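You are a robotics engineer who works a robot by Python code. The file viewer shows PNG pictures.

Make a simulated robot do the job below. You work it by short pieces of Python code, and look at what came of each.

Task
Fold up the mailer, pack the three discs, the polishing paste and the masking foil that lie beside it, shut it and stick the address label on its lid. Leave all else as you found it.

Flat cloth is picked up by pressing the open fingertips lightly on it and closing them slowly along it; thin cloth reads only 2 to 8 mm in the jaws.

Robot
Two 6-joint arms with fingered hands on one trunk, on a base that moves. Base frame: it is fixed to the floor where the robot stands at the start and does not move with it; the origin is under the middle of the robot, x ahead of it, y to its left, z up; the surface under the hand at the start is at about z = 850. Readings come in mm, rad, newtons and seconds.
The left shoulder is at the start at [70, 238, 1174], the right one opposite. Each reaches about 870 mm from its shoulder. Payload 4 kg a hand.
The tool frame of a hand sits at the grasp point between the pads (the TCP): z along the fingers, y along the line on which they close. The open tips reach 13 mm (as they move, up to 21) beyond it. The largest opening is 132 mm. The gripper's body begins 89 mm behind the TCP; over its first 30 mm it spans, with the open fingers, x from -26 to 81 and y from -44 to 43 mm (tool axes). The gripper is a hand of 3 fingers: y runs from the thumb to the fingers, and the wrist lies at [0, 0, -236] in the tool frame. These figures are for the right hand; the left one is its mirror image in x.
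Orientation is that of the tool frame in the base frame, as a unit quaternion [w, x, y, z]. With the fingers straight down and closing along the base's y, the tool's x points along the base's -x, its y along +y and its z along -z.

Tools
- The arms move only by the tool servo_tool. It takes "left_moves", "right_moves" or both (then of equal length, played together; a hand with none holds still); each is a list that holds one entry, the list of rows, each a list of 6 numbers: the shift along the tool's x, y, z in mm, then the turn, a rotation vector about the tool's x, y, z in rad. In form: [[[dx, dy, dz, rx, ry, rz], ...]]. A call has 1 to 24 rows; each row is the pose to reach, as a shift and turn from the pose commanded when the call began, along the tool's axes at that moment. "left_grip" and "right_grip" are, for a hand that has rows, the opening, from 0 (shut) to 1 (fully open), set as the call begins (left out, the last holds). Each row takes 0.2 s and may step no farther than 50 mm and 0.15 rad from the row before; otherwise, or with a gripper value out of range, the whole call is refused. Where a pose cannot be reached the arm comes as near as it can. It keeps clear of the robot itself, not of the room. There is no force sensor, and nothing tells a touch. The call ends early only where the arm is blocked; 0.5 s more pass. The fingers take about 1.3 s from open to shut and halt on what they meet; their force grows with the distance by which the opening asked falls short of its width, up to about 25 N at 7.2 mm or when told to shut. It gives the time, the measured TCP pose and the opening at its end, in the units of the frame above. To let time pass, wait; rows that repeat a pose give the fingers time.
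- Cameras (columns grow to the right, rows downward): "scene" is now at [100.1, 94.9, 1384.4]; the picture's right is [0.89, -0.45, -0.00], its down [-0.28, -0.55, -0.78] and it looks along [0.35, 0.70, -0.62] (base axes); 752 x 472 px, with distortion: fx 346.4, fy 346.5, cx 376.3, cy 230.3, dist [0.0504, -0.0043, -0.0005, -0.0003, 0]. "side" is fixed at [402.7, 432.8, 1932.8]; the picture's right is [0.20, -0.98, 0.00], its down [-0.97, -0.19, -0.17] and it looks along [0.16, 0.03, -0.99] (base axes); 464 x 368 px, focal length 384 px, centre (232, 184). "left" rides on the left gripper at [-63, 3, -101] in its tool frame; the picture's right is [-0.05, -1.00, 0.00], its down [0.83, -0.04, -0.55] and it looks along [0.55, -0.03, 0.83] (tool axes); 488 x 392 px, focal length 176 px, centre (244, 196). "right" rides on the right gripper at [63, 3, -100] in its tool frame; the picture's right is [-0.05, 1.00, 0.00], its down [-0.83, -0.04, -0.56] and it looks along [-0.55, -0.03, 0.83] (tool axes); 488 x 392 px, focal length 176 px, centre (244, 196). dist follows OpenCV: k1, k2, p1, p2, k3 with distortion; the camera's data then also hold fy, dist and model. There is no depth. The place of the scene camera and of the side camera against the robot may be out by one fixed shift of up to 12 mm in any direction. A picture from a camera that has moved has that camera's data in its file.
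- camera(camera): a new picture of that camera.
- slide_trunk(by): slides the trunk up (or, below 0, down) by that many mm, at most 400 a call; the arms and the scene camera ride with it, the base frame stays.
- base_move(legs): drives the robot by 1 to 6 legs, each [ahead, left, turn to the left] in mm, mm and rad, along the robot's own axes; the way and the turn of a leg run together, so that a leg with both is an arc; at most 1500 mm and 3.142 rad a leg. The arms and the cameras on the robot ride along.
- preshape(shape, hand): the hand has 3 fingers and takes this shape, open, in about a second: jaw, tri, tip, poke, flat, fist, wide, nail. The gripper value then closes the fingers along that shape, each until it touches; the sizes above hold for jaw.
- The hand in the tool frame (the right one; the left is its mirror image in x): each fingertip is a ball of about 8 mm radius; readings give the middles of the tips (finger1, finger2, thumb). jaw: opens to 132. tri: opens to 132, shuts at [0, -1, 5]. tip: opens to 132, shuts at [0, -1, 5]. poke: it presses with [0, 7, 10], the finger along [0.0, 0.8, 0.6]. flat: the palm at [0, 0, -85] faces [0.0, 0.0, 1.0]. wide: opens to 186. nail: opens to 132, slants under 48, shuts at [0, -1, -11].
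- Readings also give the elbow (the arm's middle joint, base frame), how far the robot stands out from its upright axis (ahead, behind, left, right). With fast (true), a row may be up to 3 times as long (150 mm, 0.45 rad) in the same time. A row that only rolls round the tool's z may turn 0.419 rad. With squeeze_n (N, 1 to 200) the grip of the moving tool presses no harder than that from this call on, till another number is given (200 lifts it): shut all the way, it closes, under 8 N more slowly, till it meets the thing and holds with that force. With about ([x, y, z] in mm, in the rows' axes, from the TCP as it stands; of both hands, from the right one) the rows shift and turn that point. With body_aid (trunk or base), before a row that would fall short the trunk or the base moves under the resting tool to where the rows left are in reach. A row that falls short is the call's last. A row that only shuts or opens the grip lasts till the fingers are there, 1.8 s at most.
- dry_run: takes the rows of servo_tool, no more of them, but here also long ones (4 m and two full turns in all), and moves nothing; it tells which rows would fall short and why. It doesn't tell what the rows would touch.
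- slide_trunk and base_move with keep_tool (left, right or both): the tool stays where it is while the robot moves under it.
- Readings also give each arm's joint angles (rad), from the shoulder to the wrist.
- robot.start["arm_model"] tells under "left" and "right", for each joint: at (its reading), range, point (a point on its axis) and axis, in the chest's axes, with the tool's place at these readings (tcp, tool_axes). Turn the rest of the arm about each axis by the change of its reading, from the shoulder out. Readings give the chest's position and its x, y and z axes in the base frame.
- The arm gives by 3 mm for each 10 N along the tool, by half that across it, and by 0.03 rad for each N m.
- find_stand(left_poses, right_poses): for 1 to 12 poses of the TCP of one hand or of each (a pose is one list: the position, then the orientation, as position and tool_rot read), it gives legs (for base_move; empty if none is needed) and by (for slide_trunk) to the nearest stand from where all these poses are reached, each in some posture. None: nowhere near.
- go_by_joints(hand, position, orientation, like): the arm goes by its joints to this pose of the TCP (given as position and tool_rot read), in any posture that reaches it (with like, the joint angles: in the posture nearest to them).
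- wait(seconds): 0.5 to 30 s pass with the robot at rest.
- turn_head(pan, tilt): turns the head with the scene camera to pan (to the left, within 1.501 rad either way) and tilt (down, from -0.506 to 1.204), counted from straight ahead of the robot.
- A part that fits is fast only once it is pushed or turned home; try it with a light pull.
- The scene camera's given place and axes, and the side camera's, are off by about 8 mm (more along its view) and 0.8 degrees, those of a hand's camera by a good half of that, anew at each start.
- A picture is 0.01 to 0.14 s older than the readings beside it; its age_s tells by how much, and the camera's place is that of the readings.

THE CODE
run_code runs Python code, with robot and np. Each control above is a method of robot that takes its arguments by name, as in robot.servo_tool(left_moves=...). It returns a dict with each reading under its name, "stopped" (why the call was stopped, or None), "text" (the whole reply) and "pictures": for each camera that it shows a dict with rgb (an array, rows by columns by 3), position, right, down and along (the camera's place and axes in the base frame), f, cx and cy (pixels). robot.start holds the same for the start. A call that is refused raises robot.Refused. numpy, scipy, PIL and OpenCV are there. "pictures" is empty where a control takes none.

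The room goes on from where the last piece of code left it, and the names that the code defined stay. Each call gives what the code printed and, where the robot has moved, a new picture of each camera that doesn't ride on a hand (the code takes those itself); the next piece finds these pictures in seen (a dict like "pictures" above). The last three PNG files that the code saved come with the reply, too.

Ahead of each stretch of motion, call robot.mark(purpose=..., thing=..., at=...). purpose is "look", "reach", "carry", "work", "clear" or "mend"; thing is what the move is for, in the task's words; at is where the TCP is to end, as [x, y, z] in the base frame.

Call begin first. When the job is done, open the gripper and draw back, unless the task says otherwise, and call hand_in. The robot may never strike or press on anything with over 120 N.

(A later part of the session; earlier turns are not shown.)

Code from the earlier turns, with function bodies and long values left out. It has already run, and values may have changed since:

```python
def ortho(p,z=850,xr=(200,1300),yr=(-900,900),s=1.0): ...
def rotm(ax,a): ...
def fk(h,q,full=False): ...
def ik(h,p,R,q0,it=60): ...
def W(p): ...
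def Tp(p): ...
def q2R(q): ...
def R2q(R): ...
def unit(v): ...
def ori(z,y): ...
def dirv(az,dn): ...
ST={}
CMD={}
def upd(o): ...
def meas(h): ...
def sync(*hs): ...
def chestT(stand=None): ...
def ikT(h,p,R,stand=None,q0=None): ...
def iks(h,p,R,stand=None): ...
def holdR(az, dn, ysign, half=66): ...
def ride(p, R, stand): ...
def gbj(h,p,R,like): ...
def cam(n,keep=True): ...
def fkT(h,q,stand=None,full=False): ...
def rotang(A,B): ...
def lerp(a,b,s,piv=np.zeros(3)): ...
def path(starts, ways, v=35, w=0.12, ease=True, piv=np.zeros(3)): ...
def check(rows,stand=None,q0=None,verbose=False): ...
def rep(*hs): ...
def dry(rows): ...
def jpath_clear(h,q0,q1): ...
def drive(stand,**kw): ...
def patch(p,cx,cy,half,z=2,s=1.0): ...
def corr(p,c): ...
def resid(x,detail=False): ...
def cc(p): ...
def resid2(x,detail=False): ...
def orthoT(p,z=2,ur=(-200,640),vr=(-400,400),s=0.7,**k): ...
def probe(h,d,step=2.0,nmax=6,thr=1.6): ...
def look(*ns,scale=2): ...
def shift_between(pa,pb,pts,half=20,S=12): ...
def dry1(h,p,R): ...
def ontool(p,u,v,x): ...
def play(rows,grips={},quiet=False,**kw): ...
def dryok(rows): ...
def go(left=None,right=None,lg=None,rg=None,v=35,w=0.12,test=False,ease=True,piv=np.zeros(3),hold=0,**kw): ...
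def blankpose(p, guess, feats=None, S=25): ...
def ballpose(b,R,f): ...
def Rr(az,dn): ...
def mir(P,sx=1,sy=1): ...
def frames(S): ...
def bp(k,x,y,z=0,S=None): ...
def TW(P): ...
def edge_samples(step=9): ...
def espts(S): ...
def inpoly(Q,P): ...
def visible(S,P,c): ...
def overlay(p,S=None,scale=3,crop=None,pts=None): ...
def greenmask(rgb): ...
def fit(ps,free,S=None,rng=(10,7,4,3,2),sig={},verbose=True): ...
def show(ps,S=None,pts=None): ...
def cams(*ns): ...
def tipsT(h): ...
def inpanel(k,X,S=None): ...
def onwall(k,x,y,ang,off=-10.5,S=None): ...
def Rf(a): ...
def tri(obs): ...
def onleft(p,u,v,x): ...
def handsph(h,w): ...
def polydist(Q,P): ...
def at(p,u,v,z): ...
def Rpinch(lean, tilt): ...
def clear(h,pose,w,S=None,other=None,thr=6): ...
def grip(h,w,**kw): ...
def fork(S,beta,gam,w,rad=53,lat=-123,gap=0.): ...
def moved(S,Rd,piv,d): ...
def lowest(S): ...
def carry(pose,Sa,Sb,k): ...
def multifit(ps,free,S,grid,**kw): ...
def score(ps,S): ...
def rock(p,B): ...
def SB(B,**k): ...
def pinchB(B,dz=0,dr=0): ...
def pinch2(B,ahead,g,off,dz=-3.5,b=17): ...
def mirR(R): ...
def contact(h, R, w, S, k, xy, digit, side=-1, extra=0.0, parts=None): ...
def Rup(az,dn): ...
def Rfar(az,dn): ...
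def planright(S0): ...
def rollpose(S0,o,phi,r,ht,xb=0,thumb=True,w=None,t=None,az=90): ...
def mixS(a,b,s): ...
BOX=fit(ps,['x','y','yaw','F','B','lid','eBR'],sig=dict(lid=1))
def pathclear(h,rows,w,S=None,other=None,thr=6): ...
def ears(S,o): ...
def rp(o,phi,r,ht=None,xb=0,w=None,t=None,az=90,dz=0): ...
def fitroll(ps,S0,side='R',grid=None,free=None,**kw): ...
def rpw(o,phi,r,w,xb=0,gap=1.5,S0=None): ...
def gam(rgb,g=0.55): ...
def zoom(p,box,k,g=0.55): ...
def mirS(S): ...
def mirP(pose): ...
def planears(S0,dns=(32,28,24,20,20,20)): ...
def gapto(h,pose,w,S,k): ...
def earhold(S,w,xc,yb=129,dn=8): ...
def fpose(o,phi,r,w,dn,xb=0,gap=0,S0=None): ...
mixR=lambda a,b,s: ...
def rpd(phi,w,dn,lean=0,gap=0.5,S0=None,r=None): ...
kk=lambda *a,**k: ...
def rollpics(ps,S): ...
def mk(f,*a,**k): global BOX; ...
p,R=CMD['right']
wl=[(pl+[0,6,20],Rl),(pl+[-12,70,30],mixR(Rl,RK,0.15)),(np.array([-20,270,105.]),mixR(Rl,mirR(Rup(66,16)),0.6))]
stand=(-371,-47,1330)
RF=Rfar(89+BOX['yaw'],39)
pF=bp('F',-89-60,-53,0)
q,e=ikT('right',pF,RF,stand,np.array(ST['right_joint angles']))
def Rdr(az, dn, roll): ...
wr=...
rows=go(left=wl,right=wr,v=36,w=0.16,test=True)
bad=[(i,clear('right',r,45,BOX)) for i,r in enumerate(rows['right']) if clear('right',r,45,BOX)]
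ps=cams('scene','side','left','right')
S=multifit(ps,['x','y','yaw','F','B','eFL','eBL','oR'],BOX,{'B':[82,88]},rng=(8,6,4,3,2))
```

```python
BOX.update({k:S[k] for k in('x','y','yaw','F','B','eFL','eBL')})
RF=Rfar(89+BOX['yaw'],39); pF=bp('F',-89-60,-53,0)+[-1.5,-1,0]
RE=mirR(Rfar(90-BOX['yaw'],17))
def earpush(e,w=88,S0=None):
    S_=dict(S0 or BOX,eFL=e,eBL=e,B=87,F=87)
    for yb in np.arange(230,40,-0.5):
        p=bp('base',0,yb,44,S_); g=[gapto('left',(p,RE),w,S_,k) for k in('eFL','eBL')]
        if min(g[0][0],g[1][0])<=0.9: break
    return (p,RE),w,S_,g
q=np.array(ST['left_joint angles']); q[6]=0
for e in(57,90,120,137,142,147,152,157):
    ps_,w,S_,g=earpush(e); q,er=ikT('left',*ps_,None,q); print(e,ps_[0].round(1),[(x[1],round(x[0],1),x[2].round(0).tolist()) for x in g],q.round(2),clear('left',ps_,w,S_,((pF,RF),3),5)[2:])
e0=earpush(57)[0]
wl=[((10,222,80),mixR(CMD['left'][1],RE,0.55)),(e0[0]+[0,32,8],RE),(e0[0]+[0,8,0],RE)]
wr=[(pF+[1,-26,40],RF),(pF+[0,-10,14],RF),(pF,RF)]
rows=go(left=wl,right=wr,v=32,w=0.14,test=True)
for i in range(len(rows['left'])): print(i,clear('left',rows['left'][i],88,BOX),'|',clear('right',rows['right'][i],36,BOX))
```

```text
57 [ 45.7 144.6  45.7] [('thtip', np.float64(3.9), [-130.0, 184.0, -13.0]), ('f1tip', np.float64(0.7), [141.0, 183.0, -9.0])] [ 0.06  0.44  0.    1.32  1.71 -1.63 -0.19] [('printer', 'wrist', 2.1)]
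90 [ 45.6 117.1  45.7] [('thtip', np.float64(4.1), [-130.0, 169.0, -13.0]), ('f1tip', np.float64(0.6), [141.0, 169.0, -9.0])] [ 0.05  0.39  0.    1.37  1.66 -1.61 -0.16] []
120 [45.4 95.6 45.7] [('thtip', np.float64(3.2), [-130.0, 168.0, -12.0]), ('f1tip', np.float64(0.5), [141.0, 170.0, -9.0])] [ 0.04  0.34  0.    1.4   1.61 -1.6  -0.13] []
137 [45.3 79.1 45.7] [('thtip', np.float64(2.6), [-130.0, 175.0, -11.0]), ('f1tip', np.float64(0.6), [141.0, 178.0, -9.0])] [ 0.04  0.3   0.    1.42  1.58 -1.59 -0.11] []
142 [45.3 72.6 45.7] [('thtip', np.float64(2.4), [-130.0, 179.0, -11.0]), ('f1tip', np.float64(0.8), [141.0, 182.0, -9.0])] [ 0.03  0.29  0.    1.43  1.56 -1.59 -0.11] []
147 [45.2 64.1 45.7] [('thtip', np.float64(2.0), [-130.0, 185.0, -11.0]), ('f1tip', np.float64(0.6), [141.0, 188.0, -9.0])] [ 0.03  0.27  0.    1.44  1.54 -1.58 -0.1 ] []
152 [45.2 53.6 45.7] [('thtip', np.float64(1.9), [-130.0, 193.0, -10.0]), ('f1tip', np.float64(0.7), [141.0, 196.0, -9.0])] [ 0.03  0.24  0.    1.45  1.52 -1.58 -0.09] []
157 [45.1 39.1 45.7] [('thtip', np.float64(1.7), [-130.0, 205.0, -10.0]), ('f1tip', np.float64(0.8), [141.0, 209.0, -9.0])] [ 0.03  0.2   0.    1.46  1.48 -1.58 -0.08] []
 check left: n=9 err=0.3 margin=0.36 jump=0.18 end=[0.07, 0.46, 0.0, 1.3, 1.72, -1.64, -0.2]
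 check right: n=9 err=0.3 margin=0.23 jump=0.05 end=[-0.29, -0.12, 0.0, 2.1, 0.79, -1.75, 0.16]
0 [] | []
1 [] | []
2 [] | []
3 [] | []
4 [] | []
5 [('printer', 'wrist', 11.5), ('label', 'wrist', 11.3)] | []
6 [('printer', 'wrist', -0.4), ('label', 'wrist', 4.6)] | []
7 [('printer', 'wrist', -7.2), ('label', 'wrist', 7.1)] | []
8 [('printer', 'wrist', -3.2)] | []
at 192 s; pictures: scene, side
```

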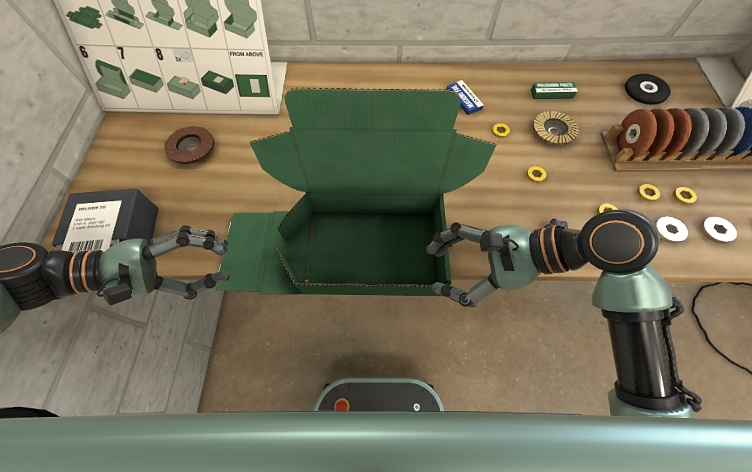

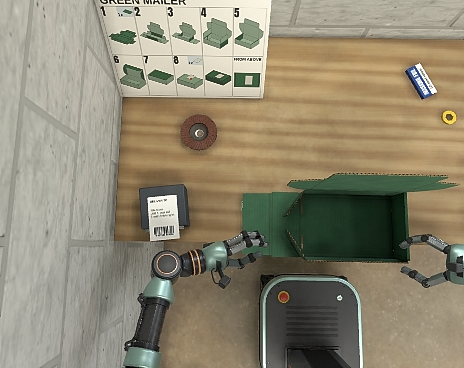

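```python
RE=mirR(Rfar(90-BOX['yaw'],26))
e0=earpush(57)[0]
wl=[((10,215,84),mixR(CMD['left'][1],RE,0.6)),(e0[0]+[-1,32,8],RE),(e0[0]+[-1,8,0],RE)]
rows=go(left=wl,right=wr,v=32,w=0.14,test=True)
bad=[(i,clear('left',r,88,BOX)) for i,r in enumerate(rows['left']) if clear('left',r,88,BOX)]; print(bad)
assert all(c[2]>3 for i,b in bad for c in b)
robot.mark(purpose='reach',thing='mailer: front wall (right hand) and left ears',at=W(wl[-1][0]).tolist())
go(left=wl,right=wr,lg=88,rg=30,v=32,w=0.14)
grip('right',0,squeeze_n=200); rep()
ps=cams('scene','side','left','right')
S=multifit(ps,['x','y','yaw','F','B','eFL','eBL'],BOX,{'B':[91]},rng=(6,4,3,2)); show([ps[0],ps[2],ps[3]],S)
```

```text
check left: n=9 err=0.0 margin=0.41 jump=0.19 end=[0.03, 0.48, 0.0, 1.45, 1.6, -1.59, -0.09]
 check right: n=9 err=0.0 margin=0.22 jump=0.05 end=[-0.29, -0.12, 0.0, 2.1, 0.79, -1.75, 0.16]
[]
 left: t=194.7 at [ 44.5 156.   42.5] dev [-0.3  1.9 -3.2] rot [ 0.2  0.  -0.1] w=85.8
 right: t=194.7 at [-48.6 -83.9  63.6] dev [ 1.3 -0.6  2. ] rot [-0.3 -0.   0.1] w=29.3
right width 2.6 [[11.8, 4.9, 3.8], [-11.7, 6.4, 4.5], [-0.6, -8.4, 2.6]] t 196.4
 left: t=196.4 at [ 44.5 156.1  42.6] dev [-0.3  2.  -3.1] rot [ 0.2  0.  -0.1] w=85.8
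 right: t=196.4 at [-48.6 -83.7  63.6] dev [ 1.3 -0.4  2. ] rot [-0.2 -0.1  0.2] w=2.6
score 0.503 {'x': 45.4, 'y': -31.2, 'yaw': -0.2, 'F': 86.4, 'B': 91.8, 'eFL': 57.8, 'eBL': 55.6}
at 196 s; pictures: scene, side, a.png, b.png, c.png
```

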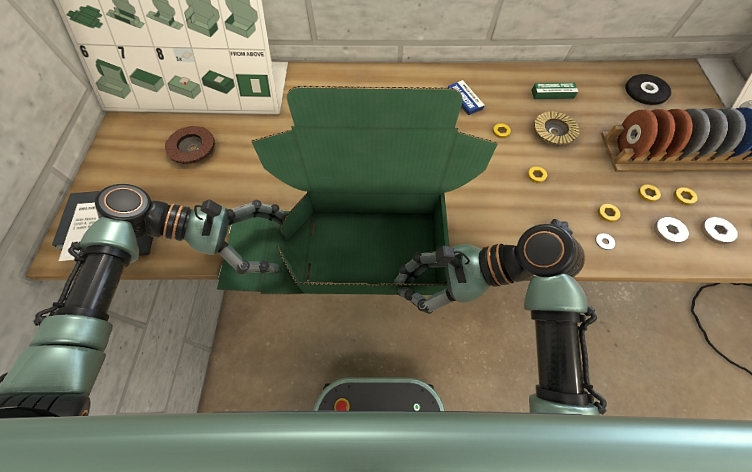

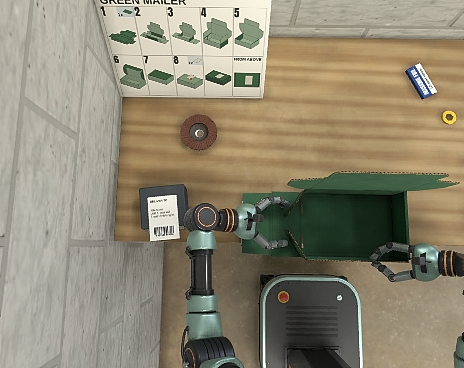

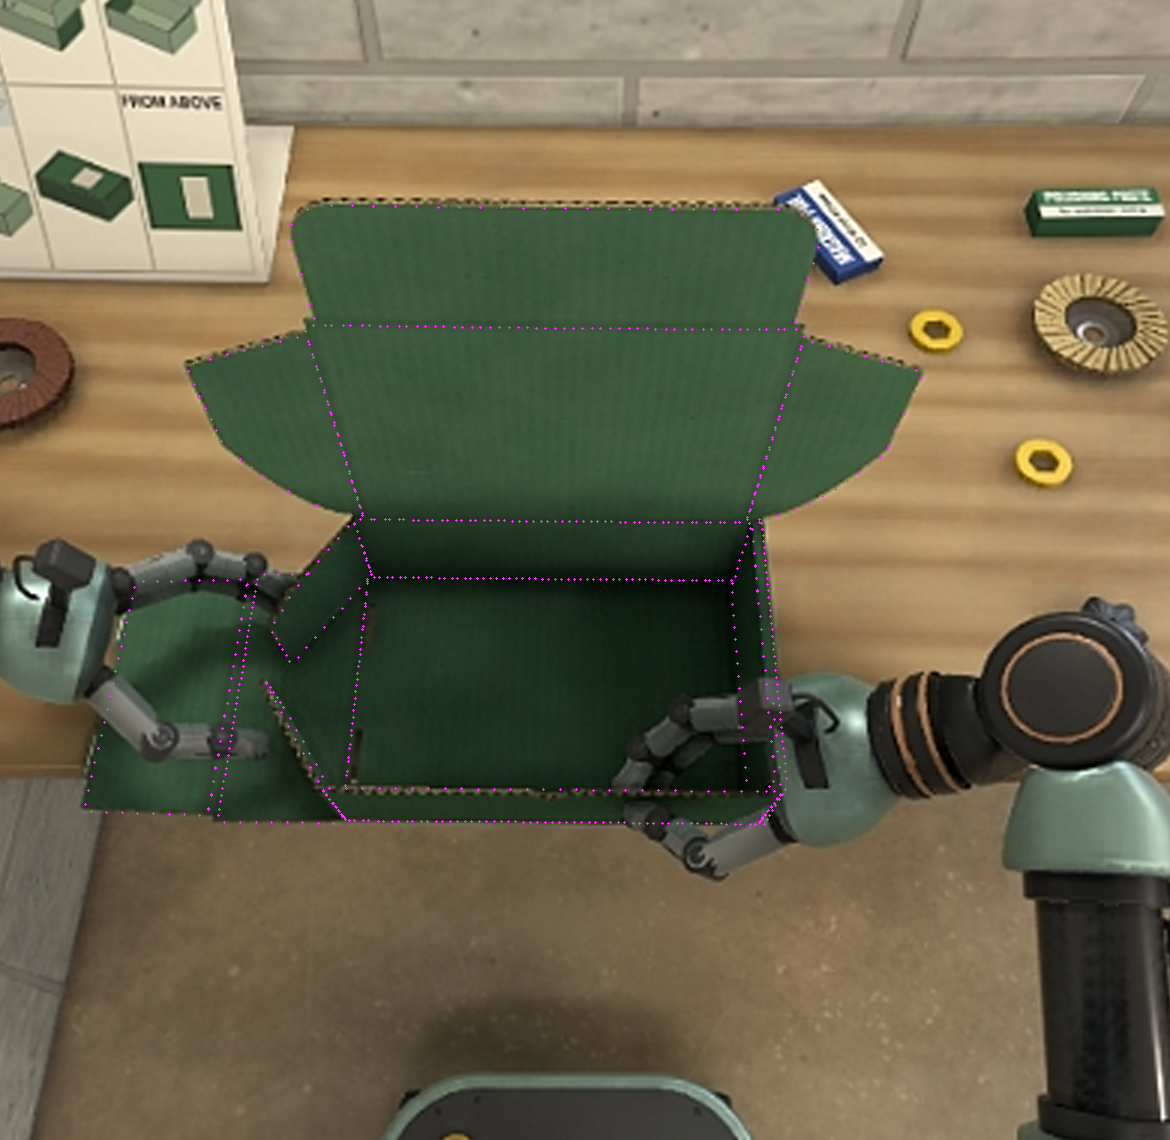

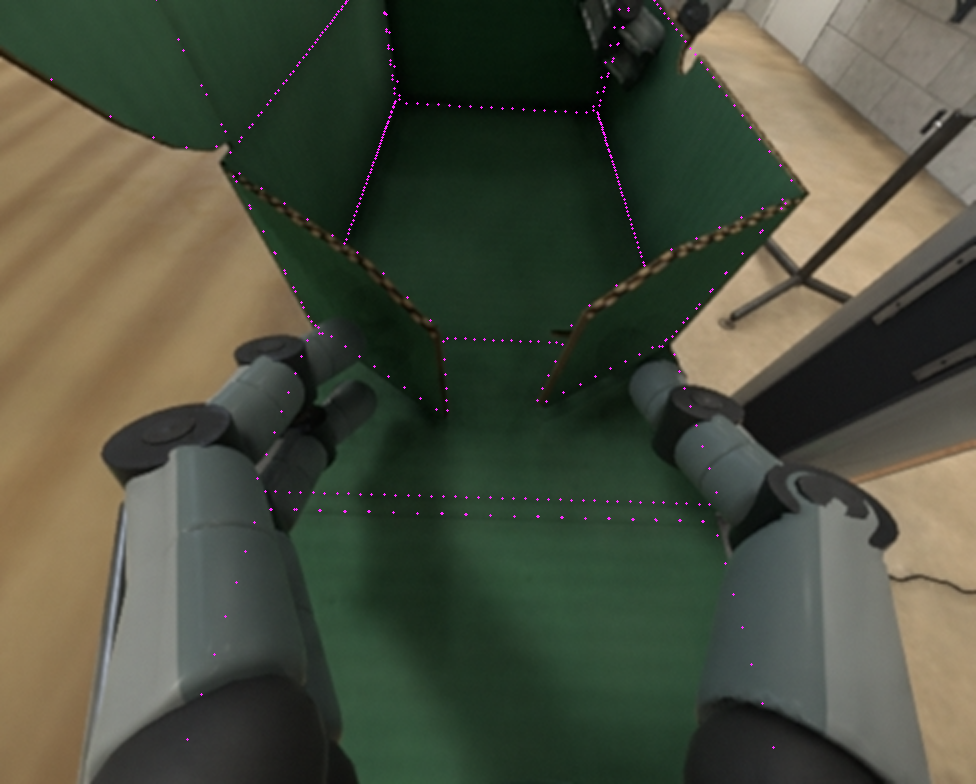

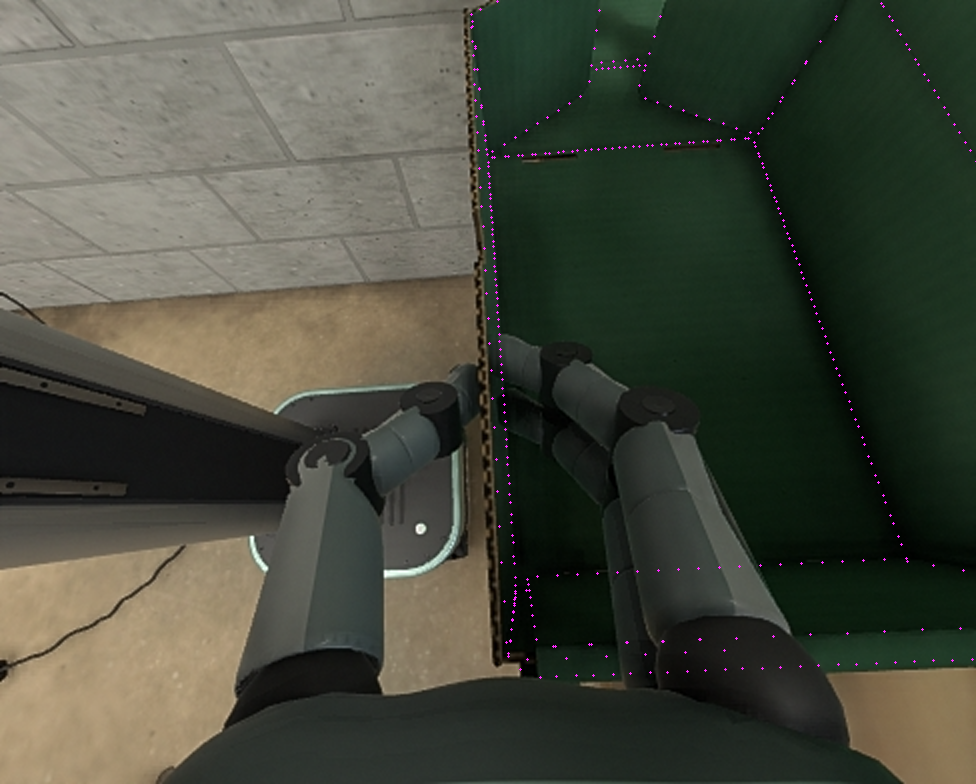

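```python
BOX.update({k:S[k] for k in('x','y','yaw')})
offL=np.array([-0.7,-2,2])
t=earpush(142)[0]
robot.mark(purpose='work',thing='mailer: left ears',at=W(t[0]).tolist())
go(left=[(t[0]+offL,RE)],v=16); rep('right')
def earlook(S0):
    ps=cams('scene','side','left','right')
    S=multifit(ps,['x','y','yaw','F','B','eFL','eBL'],S0,{'B':[86,91]},rng=(8,6,4,3,2)); show([ps[0],ps[2],ps[3]],S); print([inpanel('base',t,S).round(1) for t in tipsT('left')]); return ps,S
ps,S=earlook(dict(BOX,eFL=141,eBL=141))
```

```text
left: t=198.3 at [44.6 71.8 46.2] dev [-0.5  1.  -1.5] rot [ 0.3 -0.1 -0.2] w=88.4
 right: t=198.3 at [-49.4 -84.7  62.4] dev [ 0.5 -1.4  0.8] rot [-0.2 -0.1 -0.1] w=2.6
score 0.47 {'x': 48.5, 'y': -36.4, 'yaw': -3.0, 'F': 86.2, 'B': 91.7, 'eFL': 147.7, 'eBL': 135.0}
[array([42. , 98.8, 52.9]), array([ 41. , 109.5,  31.4]), array([-62. , 102. ,  42.5])]
at 198 s; pictures: scene, side, a.png, b.png, c.png
```

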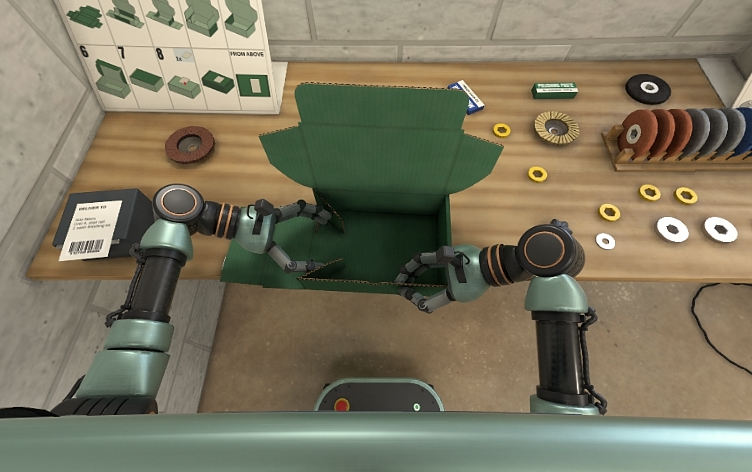

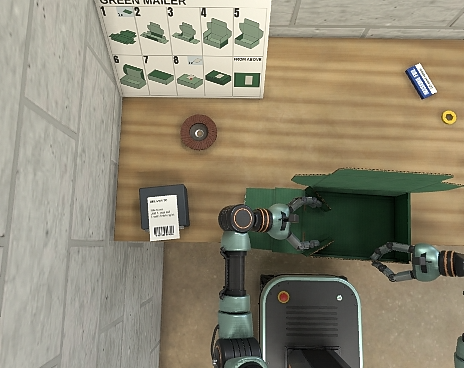

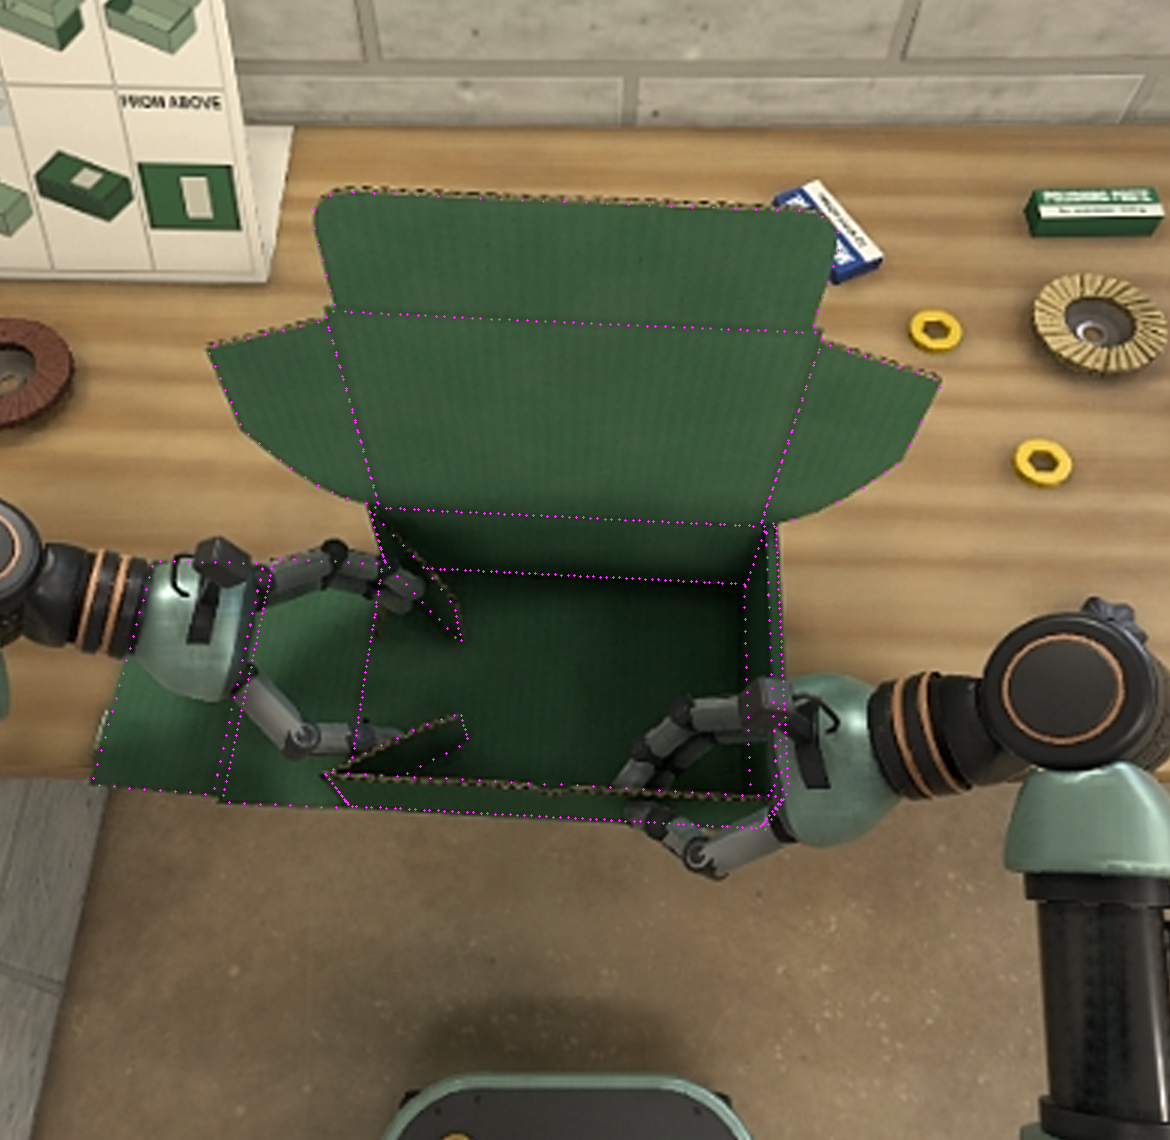

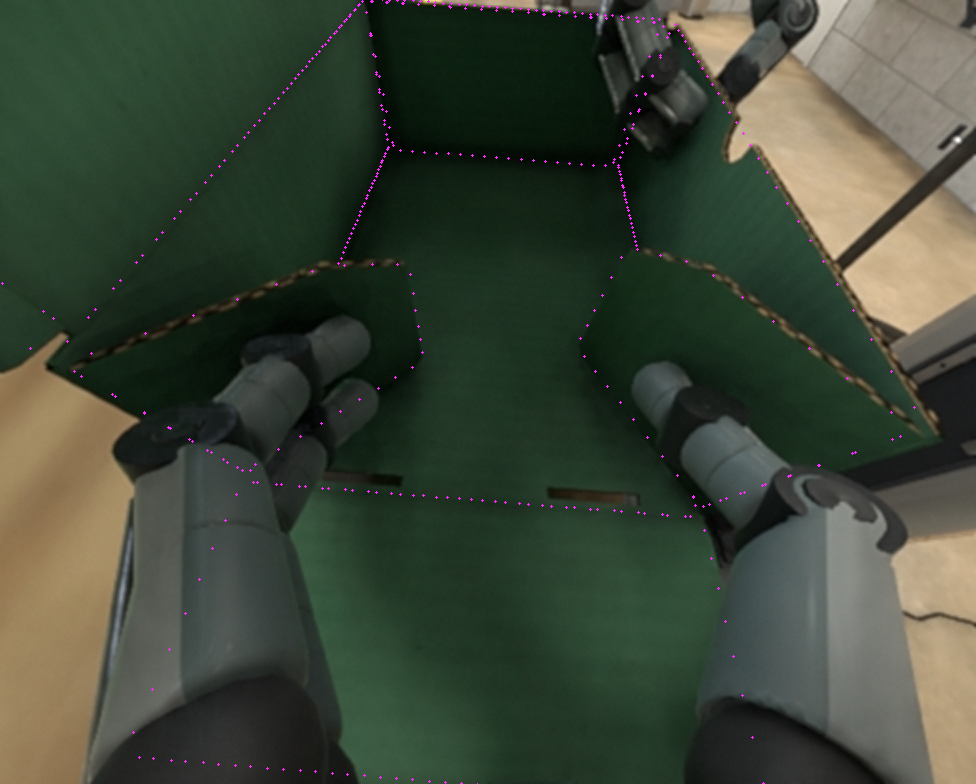

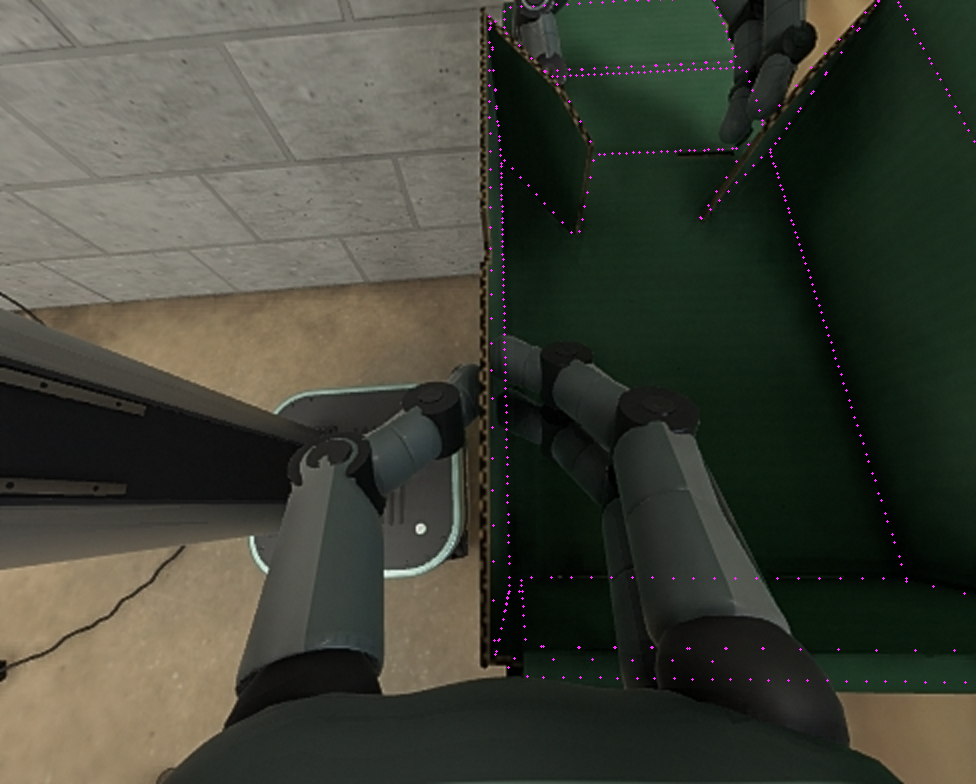

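```python
p,R=CMD['left']
go(left=[(p+[4,-12,0],R)],v=6,ease=False); rep('right')
ps,S=earlook(dict(S,eBL=145))
```

```text
left: t=199.4 at [48.3 59.8 46.4] dev [-0.8  1.  -1.3] rot [ 0.2 -0.1 -0. ] w=88.4
 right: t=199.4 at [-49.4 -84.5  62.4] dev [ 0.6 -1.2  0.8] rot [-0.2 -0.1 -0.1] w=2.6
score 0.465 {'x': 48.3, 'y': -37.3, 'yaw': -3.1, 'F': 86.1, 'B': 91.0, 'eFL': 153.4, 'eBL': 148.2}
[array([47.8, 89.8, 53.3]), array([45.2, 98.9, 31.7]), array([-58.5,  90.8,  41.5])]
at 199 s; pictures: scene, side, a.png, b.png, c.png
```

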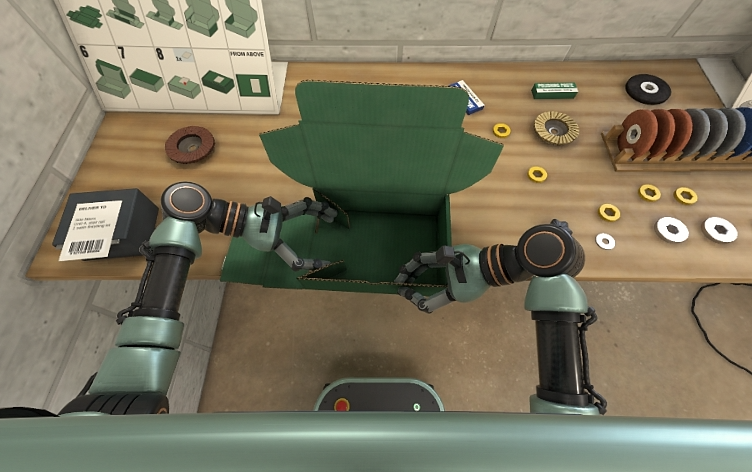

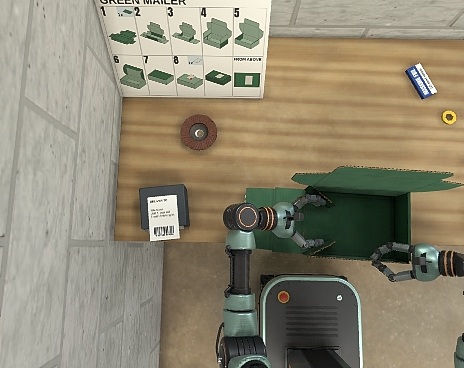

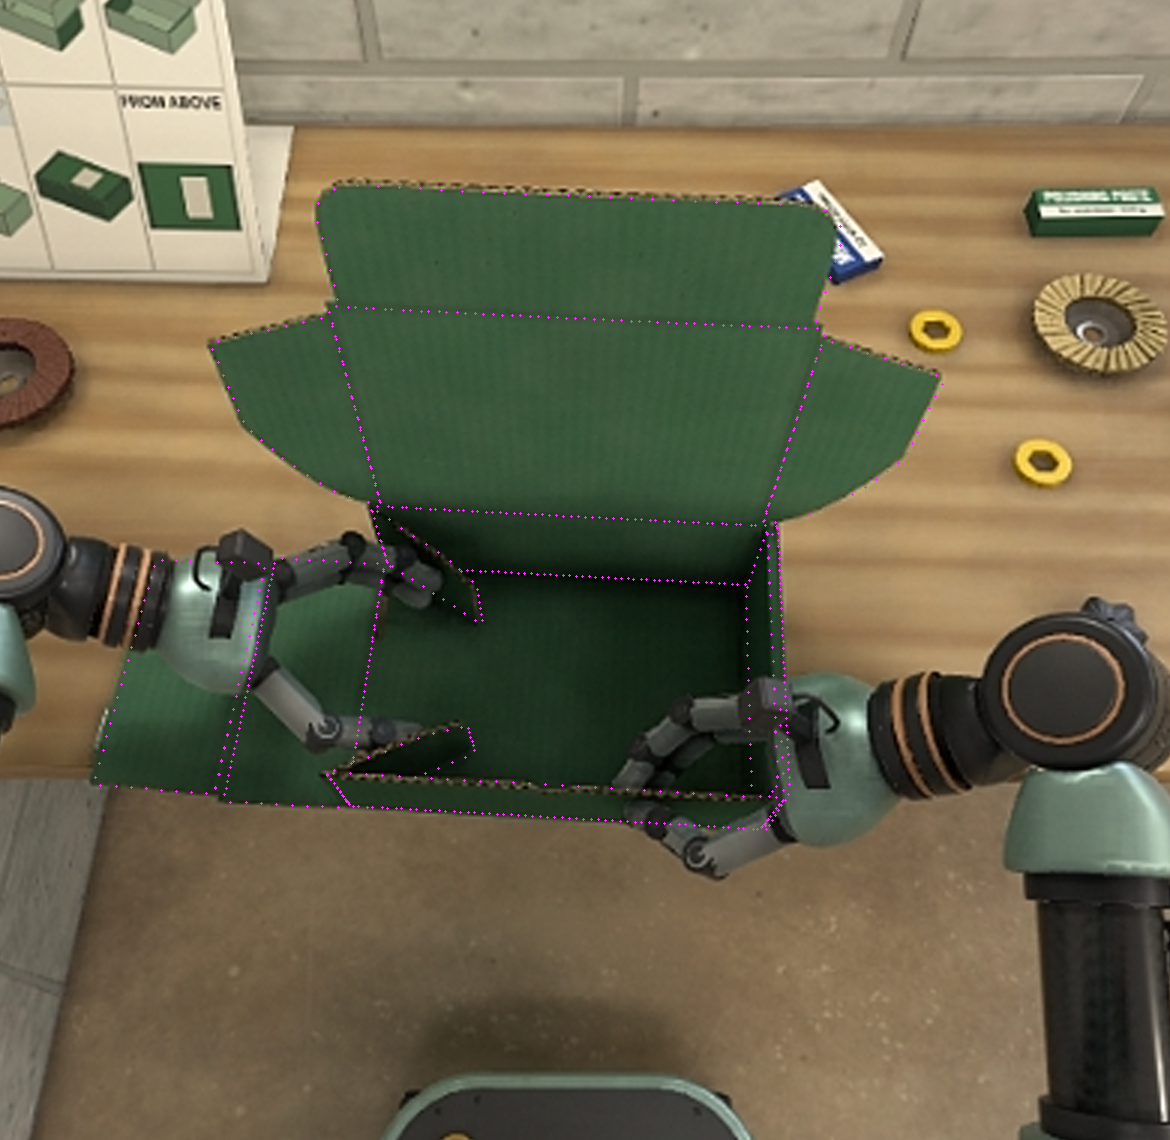

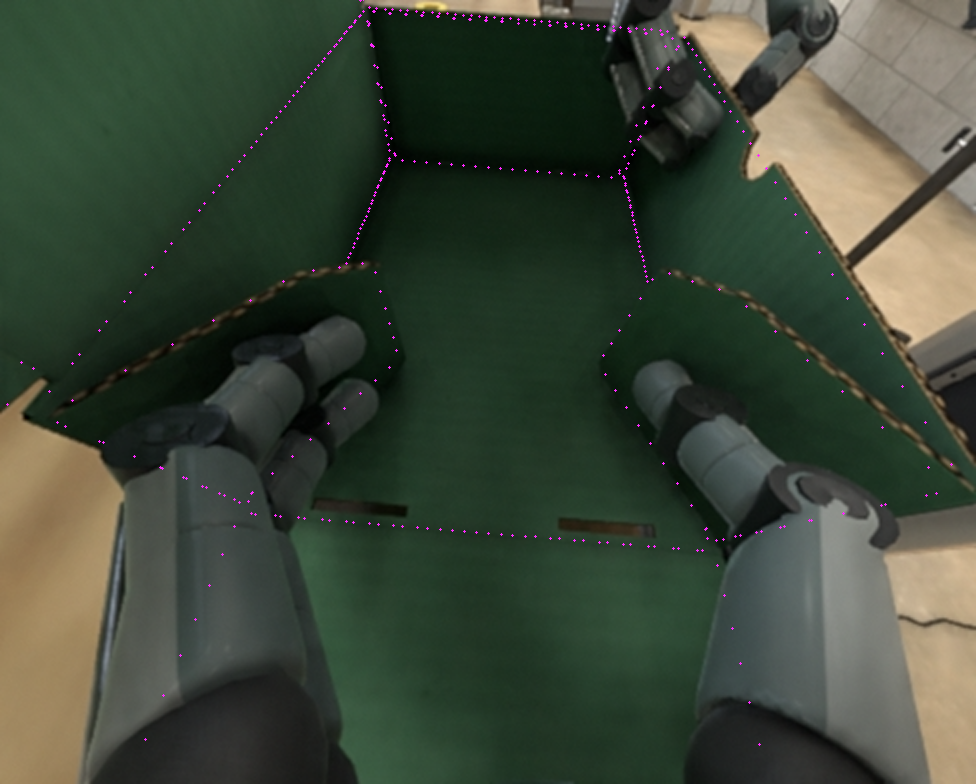

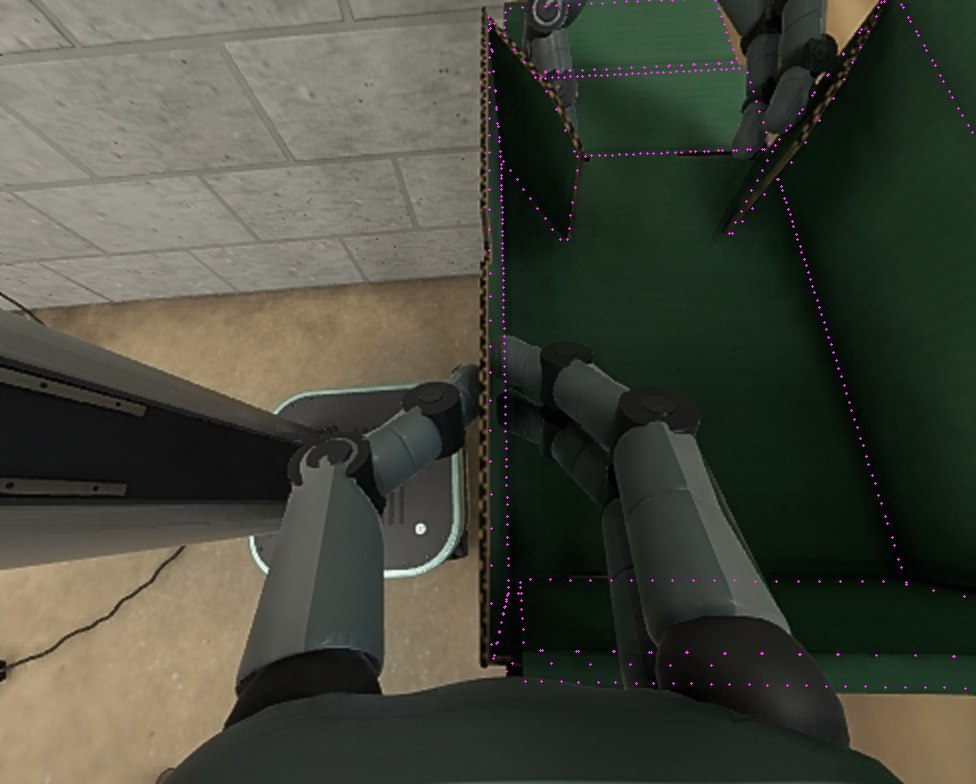

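```python
p,R=CMD['left']
go(left=[(p+[3,-17,0],R)],v=8,ease=False)
ps,S1=earlook(dict(S,eBL=156,eFL=157))
robot.mark(purpose='clear',thing='mailer: left ears',at=W(p+[0,90,6]).tolist())
go(left=[(p+[0,90,6],R)],v=24); rep('right')
ps=cams('scene','side','left','right')
S=multifit(ps,['x','y','yaw','F','B','eFL','eBL'],S1,{'eFL':[78,90],'eBL':[78,90]},rng=(8,6,4,3,2)); show([ps[0],ps[2],ps[3]],S)
```

```text
left: t=200.5 at [53.2 42.7 47. ] dev [ 1.1  0.8 -0.7] rot [ 0.2  0.  -0.1] w=88.8
score 0.465 {'x': 48.4, 'y': -37.3, 'yaw': -3.2, 'F': 86.1, 'B': 90.7, 'eFL': 156.1, 'eBL': 156.0}
[array([53.2, 71.7, 52.6]), array([50.8, 82. , 32.1]), array([-53.3,  73.6,  44.2])]
 left: t=202.3 at [ 48.7 149.3  52.6] dev [-0.4  0.5 -1.1] rot [ 0.2 -0.1 -0. ] w=88.1
 right: t=202.3 at [-48.3 -83.8  63.4] dev [ 1.6 -0.5  1.8] rot [-0.2 -0.1 -0.1] w=2.4
score 0.52 {'x': 48.0, 'y': -36.4, 'yaw': -3.0, 'F': 86.4, 'B': 89.7, 'eFL': 85.7, 'eBL': 83.9}
at 202 s; pictures: scene, side, a.png, b.png, c.png
```

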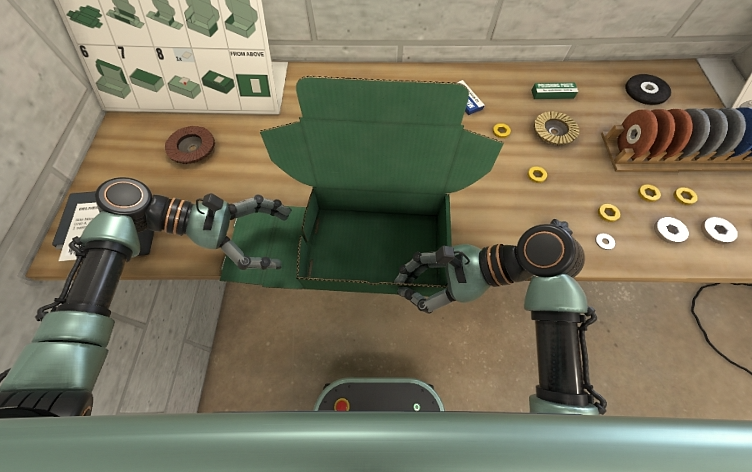

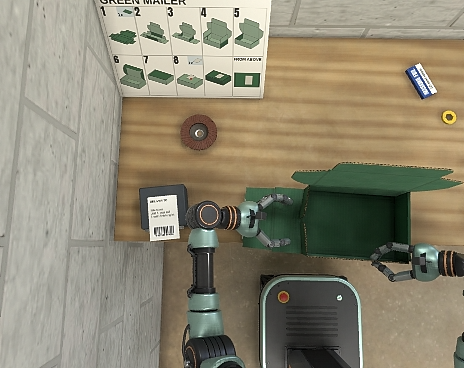

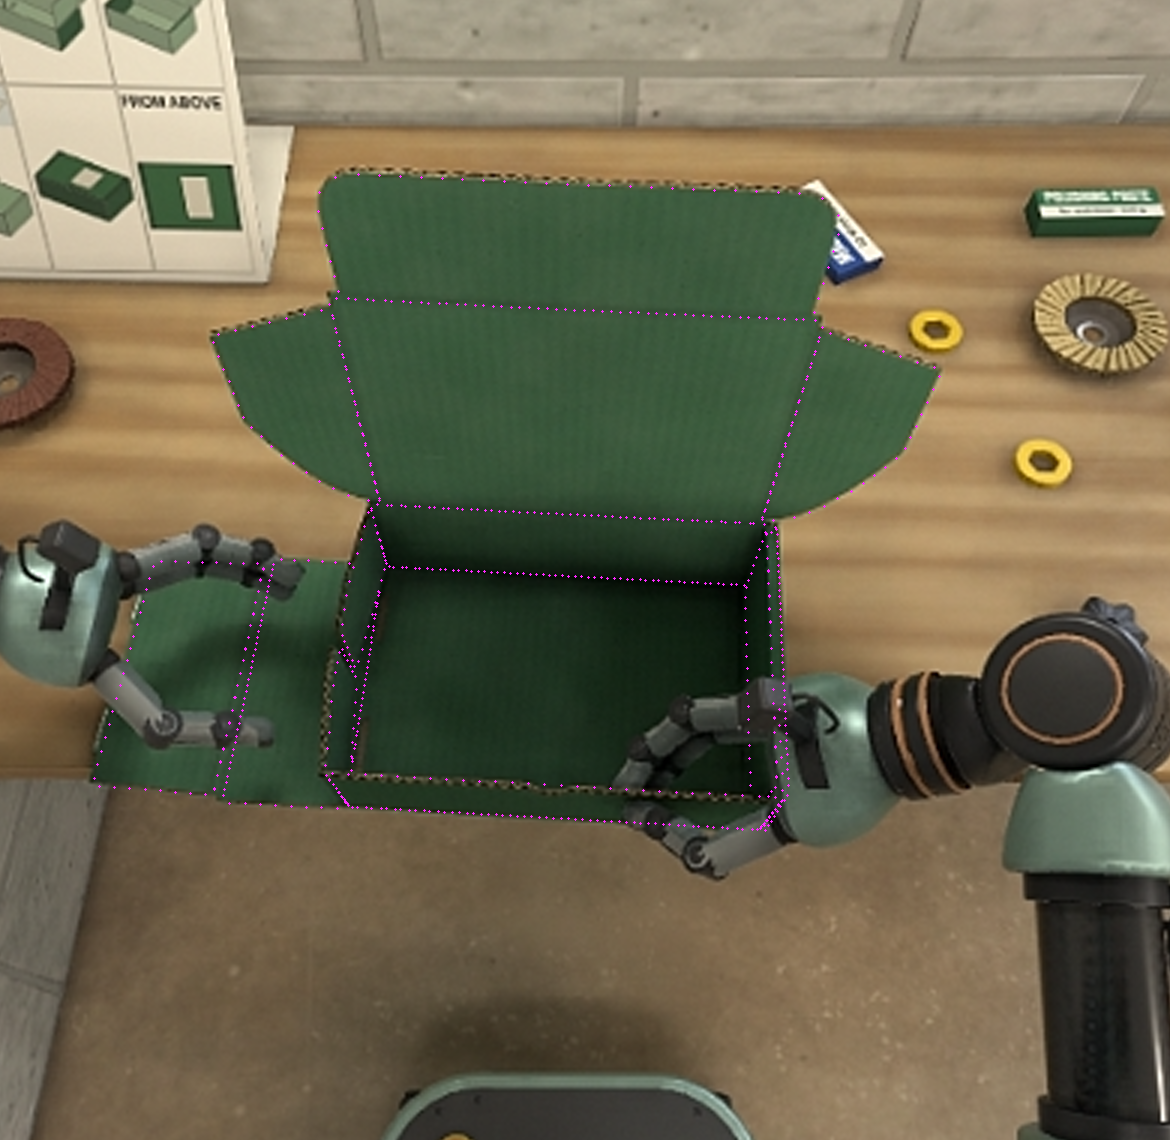

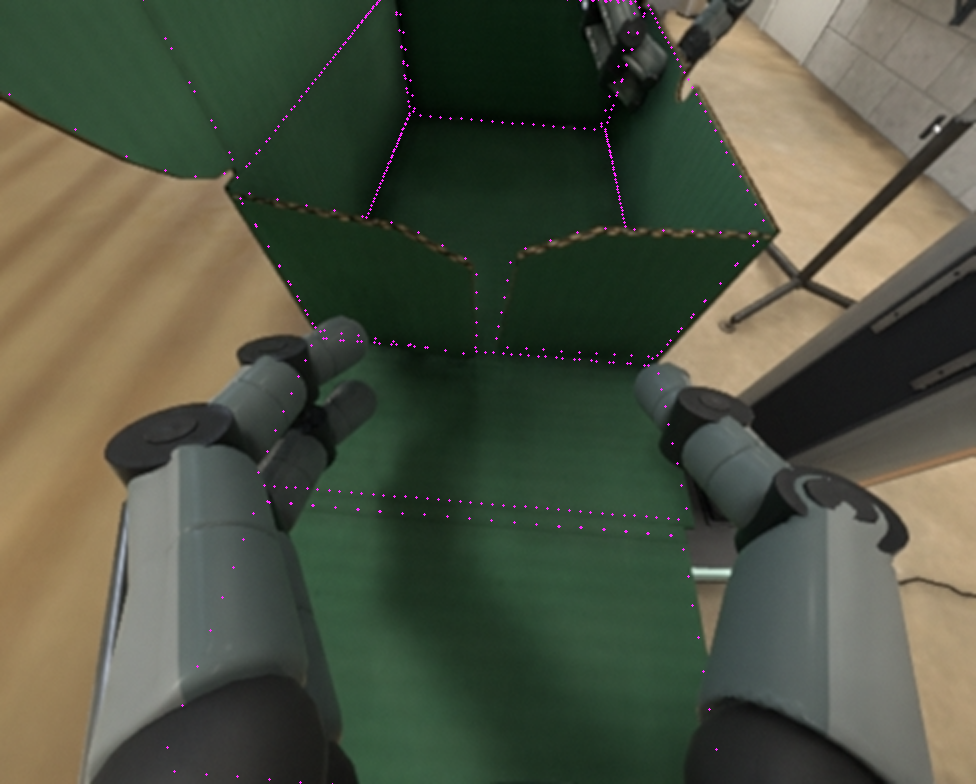

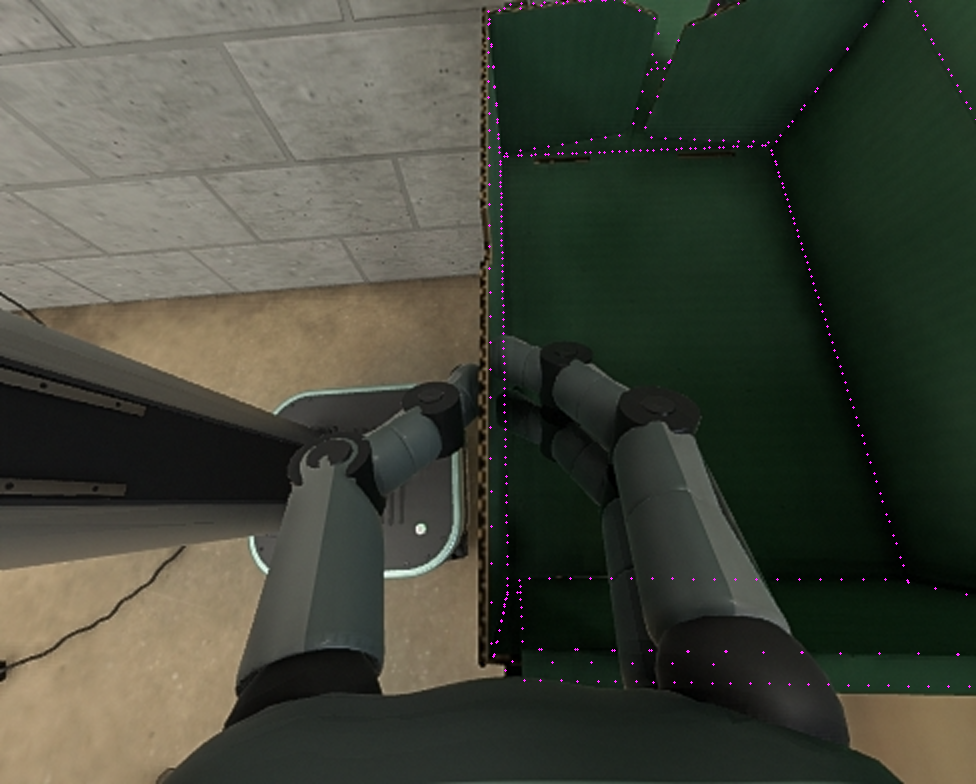

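```python
BOX.update({k:S[k] for k in('x','y','yaw','F','B','eFL','eBL')})
p,R=CMD['right']; Rz=rotm([0,0,1],np.radians(4.5))
RK=mirR(Rup(62,4)); RK2=mirR(Rup(66,16)); Rl=CMD['left'][1]
wl=[((10,195,82),mixR(Rl,RK2,0.5)),((-70,235,80),mixR(Rl,RK2,0.95)),((-112,250,30),mixR(RK2,RK,0.6))]
wr=[(p+[-2,2,0],rotm([0,0,1],np.radians(2))@R),(p+[-4,4,0],Rz@R),(p+[-4,5,0],Rz@R)]
rows=go(left=wl,right=wr,v=38,w=0.14,test=True)
B2=dict(BOX,yaw=1.5,x=40,y=-24)
bad=[(i,clear('left',r,75,B2)) for i,r in enumerate(rows['left']) if clear('left',r,75,B2)]; print(bad)
assert all(c[2]>3 for i,b in bad for c in b)
robot.mark(purpose='reach',thing='mailer: left side flap',at=W(wl[-1][0]).tolist())
go(left=wl,right=wr,lg=60,v=38,w=0.14)
ps=cams('scene','side','left','right')
S=multifit(ps,['x','y','yaw','F','B','eFL','eBL'],B2,{'yaw':[0,1.5]},rng=(8,6,4,3,2)); show([ps[0],ps[2],ps[3]],S)
```

```text
check left: n=13 err=0.3 margin=0.14 jump=0.31 end=[-0.73, 0.82, 0.0, 1.52, 2.61, -1.17, -2.34]
 check right: n=13 err=0.3 margin=0.20 jump=0.02 end=[-0.26, -0.12, 0.0, 2.07, 0.8, -1.8, 0.12]
[]
 left: t=206.0 at [-110.9  250.1   27.7] dev [ 1.1  0.1 -2.3] rot [ 0.2  0.  -0.1] w=59.9
 right: t=206.0 at [-54.1 -78.2  61.7] dev [-0.1  0.1  0.1] rot [-0.4 -0.1 -0.1] w=2.0
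score 0.527 {'x': 41.9, 'y': -27.7, 'yaw': -1.7, 'F': 85.7, 'B': 89.5, 'eFL': 84.9, 'eBL': 81.9}
at 206 s; pictures: scene, side, a.png, b.png, c.png
```

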